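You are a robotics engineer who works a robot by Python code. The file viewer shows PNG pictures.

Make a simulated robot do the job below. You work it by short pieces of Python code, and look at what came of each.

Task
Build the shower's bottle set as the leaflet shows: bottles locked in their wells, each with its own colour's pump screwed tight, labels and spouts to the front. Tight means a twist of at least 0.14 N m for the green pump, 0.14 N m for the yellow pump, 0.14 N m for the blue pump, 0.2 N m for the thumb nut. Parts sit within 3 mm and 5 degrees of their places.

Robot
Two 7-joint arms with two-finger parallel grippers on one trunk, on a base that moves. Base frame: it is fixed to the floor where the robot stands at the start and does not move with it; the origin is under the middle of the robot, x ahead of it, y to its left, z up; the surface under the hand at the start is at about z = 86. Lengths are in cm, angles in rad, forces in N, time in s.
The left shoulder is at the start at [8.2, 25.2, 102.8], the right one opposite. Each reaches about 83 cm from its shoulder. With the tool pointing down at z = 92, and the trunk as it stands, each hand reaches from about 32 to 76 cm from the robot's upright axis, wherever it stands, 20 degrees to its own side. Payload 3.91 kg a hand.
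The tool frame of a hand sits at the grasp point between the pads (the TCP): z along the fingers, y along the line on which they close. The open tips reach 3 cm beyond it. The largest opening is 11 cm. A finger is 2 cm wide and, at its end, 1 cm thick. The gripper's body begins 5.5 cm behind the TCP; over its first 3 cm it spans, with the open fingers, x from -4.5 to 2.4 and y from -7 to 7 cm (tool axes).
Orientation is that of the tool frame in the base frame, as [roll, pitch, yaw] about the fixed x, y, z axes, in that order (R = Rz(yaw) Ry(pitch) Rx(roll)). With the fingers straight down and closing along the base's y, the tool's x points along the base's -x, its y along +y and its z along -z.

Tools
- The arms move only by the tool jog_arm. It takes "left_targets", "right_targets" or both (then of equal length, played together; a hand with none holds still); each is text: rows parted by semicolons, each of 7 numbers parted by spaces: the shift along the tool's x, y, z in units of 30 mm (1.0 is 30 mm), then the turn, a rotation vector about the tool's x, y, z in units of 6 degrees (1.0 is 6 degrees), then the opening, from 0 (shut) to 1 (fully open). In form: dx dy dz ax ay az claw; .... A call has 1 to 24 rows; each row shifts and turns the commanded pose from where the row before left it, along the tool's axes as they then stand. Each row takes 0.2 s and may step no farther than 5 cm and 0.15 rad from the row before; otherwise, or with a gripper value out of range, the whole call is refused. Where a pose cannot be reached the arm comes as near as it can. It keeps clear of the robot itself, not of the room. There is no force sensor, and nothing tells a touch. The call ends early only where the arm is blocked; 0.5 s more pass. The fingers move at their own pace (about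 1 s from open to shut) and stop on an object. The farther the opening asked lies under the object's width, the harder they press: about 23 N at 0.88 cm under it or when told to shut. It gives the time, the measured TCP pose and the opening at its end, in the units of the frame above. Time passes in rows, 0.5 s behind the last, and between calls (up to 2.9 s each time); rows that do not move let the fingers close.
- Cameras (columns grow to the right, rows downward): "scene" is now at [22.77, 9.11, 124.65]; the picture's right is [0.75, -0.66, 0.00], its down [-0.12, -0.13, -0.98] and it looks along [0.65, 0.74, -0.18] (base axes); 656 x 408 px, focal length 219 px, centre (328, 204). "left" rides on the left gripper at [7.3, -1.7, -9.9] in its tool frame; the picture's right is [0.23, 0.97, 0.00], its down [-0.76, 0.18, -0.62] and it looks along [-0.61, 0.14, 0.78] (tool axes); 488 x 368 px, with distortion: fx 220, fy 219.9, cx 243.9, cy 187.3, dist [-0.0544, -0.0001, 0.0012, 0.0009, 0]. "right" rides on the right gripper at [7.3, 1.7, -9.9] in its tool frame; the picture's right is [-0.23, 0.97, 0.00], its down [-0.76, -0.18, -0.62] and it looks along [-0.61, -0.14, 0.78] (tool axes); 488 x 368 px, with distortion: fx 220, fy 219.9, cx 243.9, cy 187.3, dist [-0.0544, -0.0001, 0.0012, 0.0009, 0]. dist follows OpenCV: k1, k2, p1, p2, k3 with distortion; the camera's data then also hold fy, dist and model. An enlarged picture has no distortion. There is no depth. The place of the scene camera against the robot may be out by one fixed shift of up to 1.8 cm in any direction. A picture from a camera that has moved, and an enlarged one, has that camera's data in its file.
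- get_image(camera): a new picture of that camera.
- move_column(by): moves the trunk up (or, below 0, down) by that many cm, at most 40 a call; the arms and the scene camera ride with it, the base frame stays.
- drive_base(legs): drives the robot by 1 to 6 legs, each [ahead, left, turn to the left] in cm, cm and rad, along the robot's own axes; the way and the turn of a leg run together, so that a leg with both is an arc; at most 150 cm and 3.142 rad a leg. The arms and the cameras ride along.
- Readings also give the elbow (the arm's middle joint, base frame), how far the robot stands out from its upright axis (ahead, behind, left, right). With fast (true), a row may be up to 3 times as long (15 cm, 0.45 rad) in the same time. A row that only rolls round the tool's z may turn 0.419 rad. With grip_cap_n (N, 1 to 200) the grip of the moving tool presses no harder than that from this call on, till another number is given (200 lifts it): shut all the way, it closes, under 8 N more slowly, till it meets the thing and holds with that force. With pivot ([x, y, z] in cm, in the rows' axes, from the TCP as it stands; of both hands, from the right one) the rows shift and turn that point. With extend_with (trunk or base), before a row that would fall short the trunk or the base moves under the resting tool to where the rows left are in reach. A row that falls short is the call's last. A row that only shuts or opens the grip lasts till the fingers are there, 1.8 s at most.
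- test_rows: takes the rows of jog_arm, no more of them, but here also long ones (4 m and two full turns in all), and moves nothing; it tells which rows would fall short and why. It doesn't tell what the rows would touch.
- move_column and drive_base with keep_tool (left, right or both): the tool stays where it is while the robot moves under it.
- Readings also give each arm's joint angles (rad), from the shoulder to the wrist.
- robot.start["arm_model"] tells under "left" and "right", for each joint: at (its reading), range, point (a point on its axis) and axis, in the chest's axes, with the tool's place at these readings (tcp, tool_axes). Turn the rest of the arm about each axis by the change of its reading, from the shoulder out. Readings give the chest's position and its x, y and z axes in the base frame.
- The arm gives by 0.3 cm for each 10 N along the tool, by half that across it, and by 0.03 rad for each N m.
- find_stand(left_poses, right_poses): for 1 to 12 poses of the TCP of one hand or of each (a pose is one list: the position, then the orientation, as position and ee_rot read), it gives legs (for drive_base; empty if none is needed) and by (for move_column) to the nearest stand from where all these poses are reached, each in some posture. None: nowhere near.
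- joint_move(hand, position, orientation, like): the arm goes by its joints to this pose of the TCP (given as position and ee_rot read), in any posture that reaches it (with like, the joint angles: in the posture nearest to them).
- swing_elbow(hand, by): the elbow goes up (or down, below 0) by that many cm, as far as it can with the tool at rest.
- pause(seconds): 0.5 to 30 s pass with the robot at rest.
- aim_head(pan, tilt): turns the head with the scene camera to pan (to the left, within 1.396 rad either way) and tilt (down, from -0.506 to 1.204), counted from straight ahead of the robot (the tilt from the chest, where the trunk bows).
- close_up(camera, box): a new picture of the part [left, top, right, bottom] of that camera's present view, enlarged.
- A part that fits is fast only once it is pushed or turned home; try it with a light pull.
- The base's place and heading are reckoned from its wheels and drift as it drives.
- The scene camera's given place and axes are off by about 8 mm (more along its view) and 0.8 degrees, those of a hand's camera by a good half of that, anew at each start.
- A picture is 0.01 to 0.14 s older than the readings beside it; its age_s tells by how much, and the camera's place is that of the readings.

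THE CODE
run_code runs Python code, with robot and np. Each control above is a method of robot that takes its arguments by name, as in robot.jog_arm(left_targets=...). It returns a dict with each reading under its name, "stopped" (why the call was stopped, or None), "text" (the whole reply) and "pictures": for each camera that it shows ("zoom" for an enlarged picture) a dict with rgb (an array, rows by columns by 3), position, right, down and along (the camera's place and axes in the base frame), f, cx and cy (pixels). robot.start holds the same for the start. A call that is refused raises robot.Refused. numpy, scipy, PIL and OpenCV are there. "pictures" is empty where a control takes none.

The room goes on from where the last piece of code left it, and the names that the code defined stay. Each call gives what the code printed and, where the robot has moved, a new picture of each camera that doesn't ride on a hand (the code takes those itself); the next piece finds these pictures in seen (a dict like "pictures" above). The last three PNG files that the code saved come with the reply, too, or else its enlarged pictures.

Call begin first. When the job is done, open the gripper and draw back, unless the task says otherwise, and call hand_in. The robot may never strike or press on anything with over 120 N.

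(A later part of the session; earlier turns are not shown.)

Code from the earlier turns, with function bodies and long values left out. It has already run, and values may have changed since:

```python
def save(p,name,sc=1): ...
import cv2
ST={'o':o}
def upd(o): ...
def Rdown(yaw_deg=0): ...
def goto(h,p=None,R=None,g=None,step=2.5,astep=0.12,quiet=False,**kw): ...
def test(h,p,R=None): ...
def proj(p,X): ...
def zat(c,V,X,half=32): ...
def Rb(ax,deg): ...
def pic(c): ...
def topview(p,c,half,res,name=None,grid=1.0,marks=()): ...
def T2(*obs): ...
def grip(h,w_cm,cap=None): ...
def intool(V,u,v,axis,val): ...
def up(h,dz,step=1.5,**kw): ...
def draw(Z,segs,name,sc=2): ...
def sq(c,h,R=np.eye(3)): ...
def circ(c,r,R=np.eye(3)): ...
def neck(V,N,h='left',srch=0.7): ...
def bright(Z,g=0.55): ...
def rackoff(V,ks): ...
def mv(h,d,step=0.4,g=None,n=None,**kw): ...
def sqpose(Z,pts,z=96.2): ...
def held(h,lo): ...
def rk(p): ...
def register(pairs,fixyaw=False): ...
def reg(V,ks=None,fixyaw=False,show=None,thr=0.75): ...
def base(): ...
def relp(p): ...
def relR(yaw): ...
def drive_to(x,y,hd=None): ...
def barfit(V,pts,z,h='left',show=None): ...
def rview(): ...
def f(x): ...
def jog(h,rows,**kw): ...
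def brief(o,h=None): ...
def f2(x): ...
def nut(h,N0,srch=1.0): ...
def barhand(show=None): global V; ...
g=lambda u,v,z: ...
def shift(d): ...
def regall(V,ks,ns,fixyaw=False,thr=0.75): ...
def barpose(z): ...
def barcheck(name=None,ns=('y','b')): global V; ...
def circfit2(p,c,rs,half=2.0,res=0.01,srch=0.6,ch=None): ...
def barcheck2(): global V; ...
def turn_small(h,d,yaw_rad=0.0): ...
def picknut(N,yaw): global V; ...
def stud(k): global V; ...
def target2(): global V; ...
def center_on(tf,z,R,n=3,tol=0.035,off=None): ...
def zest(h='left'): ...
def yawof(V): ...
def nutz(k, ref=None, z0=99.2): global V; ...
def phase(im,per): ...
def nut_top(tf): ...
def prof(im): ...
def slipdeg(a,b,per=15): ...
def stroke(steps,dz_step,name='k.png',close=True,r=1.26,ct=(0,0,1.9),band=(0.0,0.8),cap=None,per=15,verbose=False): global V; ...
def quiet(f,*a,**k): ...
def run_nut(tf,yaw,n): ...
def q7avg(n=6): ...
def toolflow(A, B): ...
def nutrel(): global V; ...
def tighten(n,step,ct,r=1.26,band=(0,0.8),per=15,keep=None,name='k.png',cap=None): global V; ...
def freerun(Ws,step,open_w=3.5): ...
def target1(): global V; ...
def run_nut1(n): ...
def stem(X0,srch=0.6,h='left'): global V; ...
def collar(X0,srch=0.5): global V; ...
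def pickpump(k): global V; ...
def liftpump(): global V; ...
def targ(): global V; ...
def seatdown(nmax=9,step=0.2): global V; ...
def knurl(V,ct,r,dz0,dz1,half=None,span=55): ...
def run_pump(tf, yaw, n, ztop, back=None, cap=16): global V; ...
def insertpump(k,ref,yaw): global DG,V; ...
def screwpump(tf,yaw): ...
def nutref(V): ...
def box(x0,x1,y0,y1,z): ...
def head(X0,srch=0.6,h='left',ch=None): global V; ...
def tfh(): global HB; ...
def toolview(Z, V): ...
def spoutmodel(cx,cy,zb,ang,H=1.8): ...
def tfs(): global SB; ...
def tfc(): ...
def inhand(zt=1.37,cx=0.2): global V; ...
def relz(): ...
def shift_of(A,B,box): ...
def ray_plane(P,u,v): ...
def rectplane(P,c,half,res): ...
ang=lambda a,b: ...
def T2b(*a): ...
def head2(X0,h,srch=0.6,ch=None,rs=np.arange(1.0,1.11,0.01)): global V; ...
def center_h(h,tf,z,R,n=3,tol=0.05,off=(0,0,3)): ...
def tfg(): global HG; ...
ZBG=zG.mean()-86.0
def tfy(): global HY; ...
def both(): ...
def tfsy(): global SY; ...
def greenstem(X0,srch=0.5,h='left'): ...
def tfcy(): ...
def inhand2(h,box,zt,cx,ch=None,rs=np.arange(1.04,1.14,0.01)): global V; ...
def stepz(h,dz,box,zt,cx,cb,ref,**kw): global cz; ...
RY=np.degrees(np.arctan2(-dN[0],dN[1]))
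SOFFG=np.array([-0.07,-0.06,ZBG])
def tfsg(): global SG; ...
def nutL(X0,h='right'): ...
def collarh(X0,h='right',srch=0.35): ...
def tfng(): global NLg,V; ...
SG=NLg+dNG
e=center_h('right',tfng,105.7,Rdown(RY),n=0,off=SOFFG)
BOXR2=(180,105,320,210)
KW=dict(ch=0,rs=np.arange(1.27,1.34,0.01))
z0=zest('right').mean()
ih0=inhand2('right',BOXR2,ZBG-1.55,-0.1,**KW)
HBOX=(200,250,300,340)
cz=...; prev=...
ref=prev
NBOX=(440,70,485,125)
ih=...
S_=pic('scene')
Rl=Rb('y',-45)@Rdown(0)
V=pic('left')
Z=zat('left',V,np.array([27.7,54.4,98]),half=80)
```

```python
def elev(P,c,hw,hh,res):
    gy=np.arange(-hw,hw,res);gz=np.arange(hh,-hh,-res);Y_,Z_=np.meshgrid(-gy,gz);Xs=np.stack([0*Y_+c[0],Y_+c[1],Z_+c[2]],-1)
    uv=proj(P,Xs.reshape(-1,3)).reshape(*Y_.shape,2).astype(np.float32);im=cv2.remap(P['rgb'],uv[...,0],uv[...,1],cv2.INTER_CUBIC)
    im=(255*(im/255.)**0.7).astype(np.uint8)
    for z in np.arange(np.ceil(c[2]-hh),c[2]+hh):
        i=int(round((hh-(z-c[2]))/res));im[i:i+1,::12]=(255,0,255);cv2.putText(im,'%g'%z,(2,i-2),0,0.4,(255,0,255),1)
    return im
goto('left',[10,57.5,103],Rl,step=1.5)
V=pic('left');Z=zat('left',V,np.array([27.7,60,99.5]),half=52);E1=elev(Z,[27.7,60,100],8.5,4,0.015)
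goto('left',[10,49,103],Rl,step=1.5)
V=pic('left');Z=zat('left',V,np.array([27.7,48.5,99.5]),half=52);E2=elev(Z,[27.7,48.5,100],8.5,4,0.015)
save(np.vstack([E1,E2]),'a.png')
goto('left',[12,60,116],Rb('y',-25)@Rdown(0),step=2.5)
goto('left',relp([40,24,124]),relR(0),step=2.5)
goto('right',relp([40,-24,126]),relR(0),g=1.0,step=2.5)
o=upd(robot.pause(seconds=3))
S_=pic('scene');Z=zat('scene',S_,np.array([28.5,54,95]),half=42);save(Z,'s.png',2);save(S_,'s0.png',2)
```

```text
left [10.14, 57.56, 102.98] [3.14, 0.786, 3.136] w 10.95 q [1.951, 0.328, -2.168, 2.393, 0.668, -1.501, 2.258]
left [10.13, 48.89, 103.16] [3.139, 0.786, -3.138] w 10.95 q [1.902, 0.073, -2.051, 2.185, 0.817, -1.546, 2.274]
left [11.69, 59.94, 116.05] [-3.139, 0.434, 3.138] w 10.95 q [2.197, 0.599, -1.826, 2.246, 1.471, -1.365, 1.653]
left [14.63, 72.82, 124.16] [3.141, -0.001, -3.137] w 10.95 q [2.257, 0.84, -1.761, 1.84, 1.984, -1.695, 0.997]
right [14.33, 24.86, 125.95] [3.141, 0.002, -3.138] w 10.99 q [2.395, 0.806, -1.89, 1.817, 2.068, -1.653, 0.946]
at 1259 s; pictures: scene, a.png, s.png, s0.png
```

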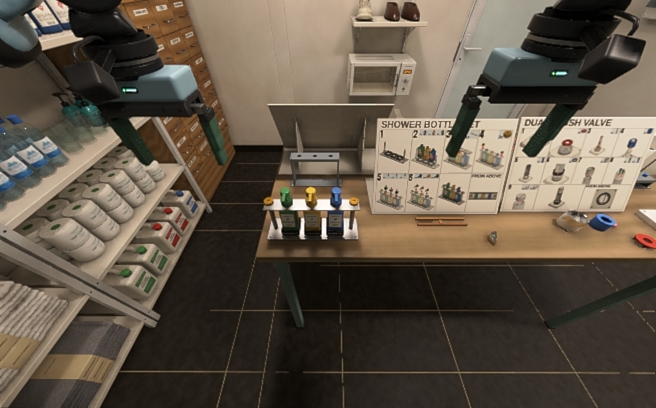

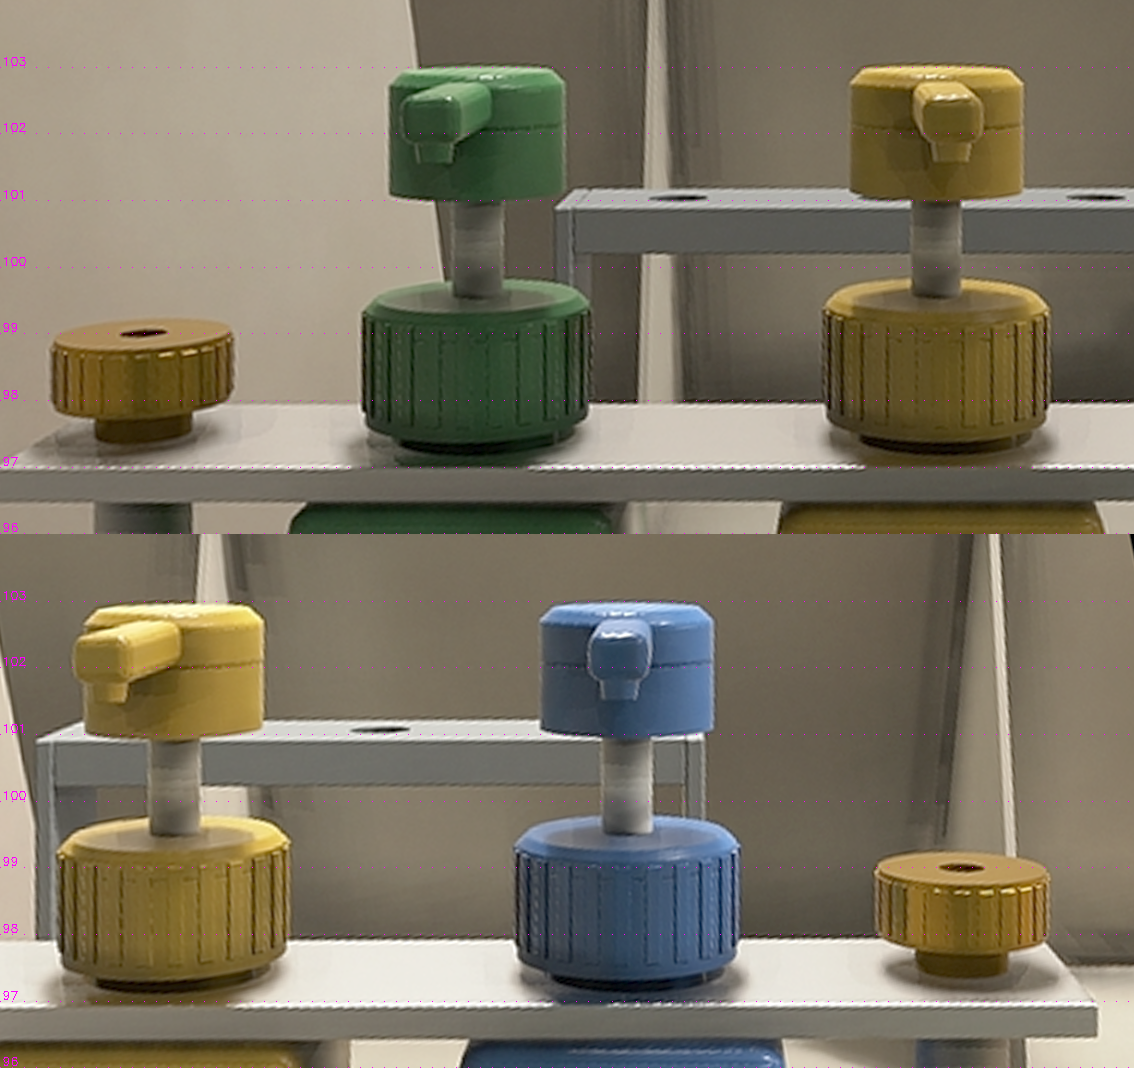

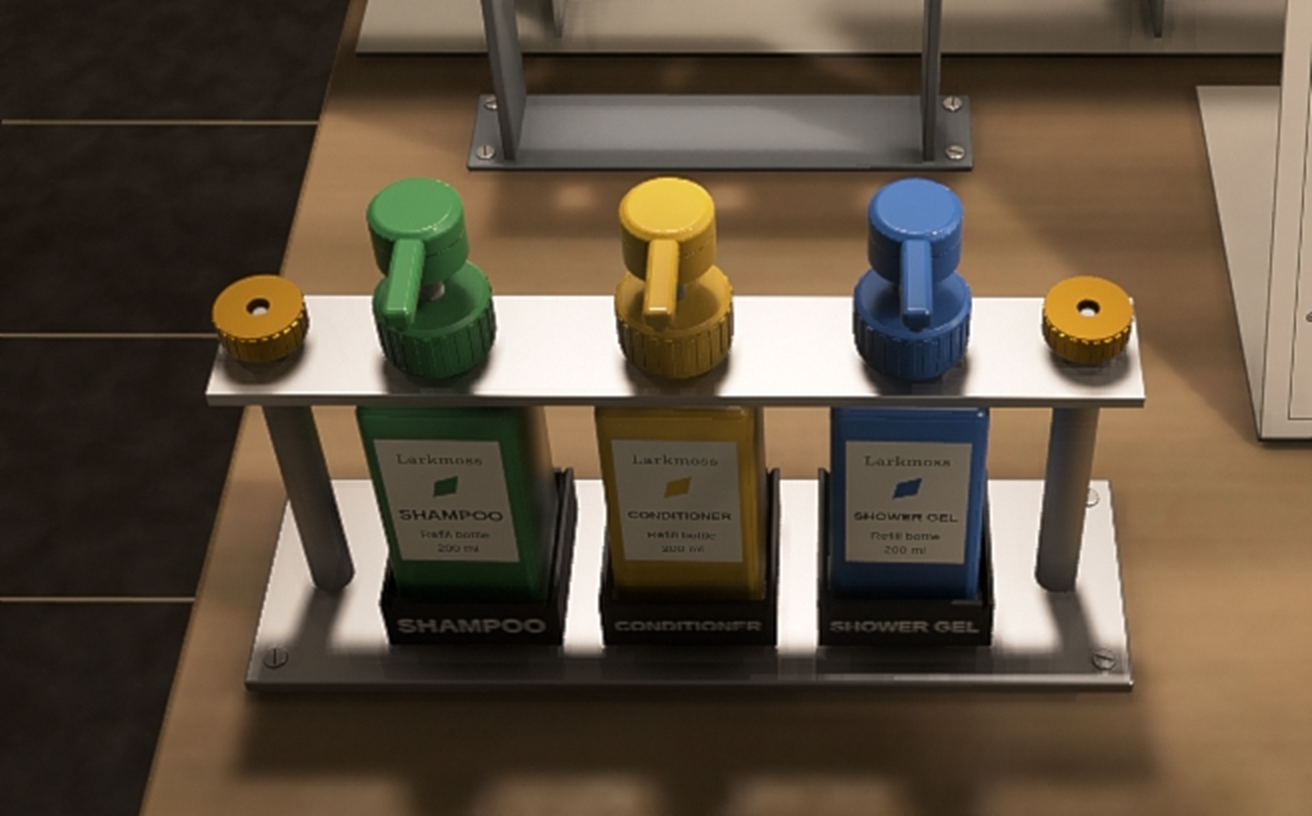

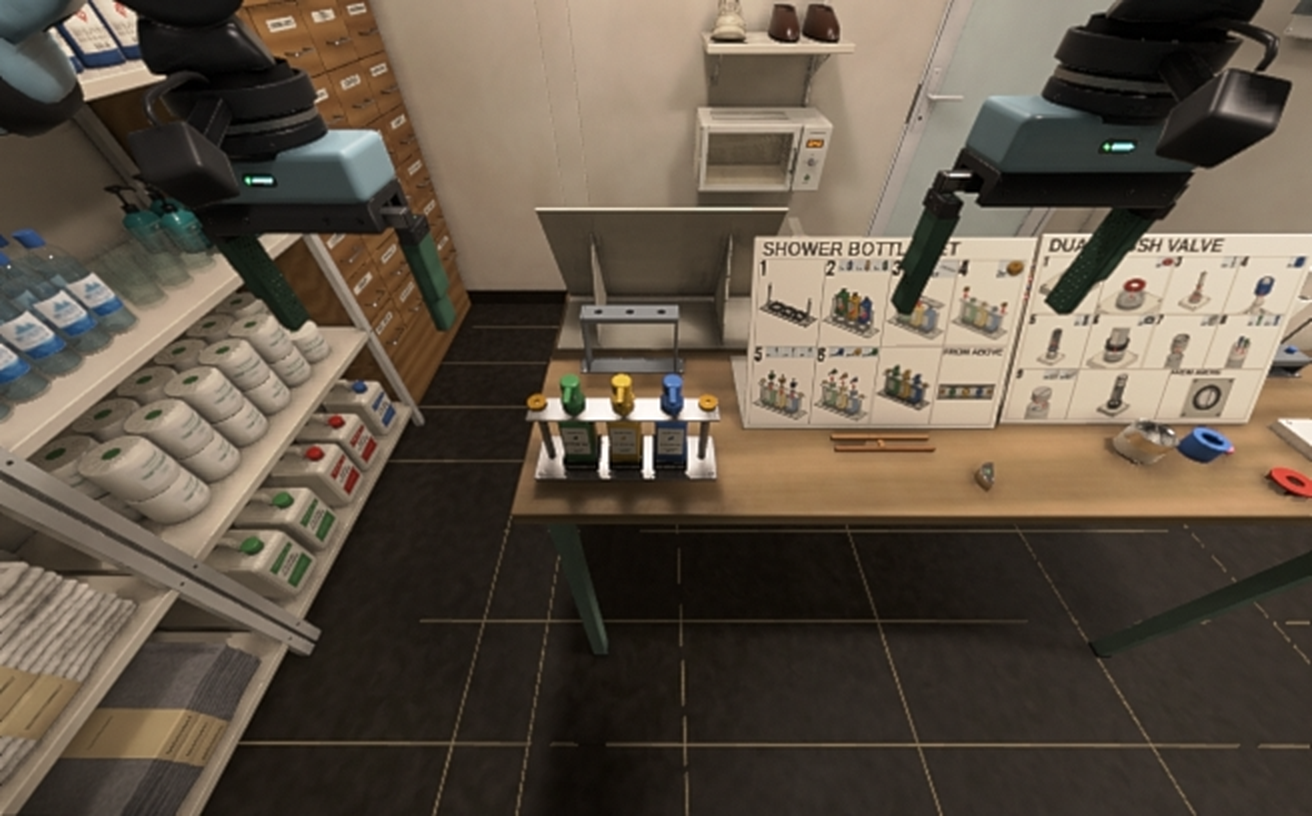

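Request:
hand_in()

```text
Handed in.
```

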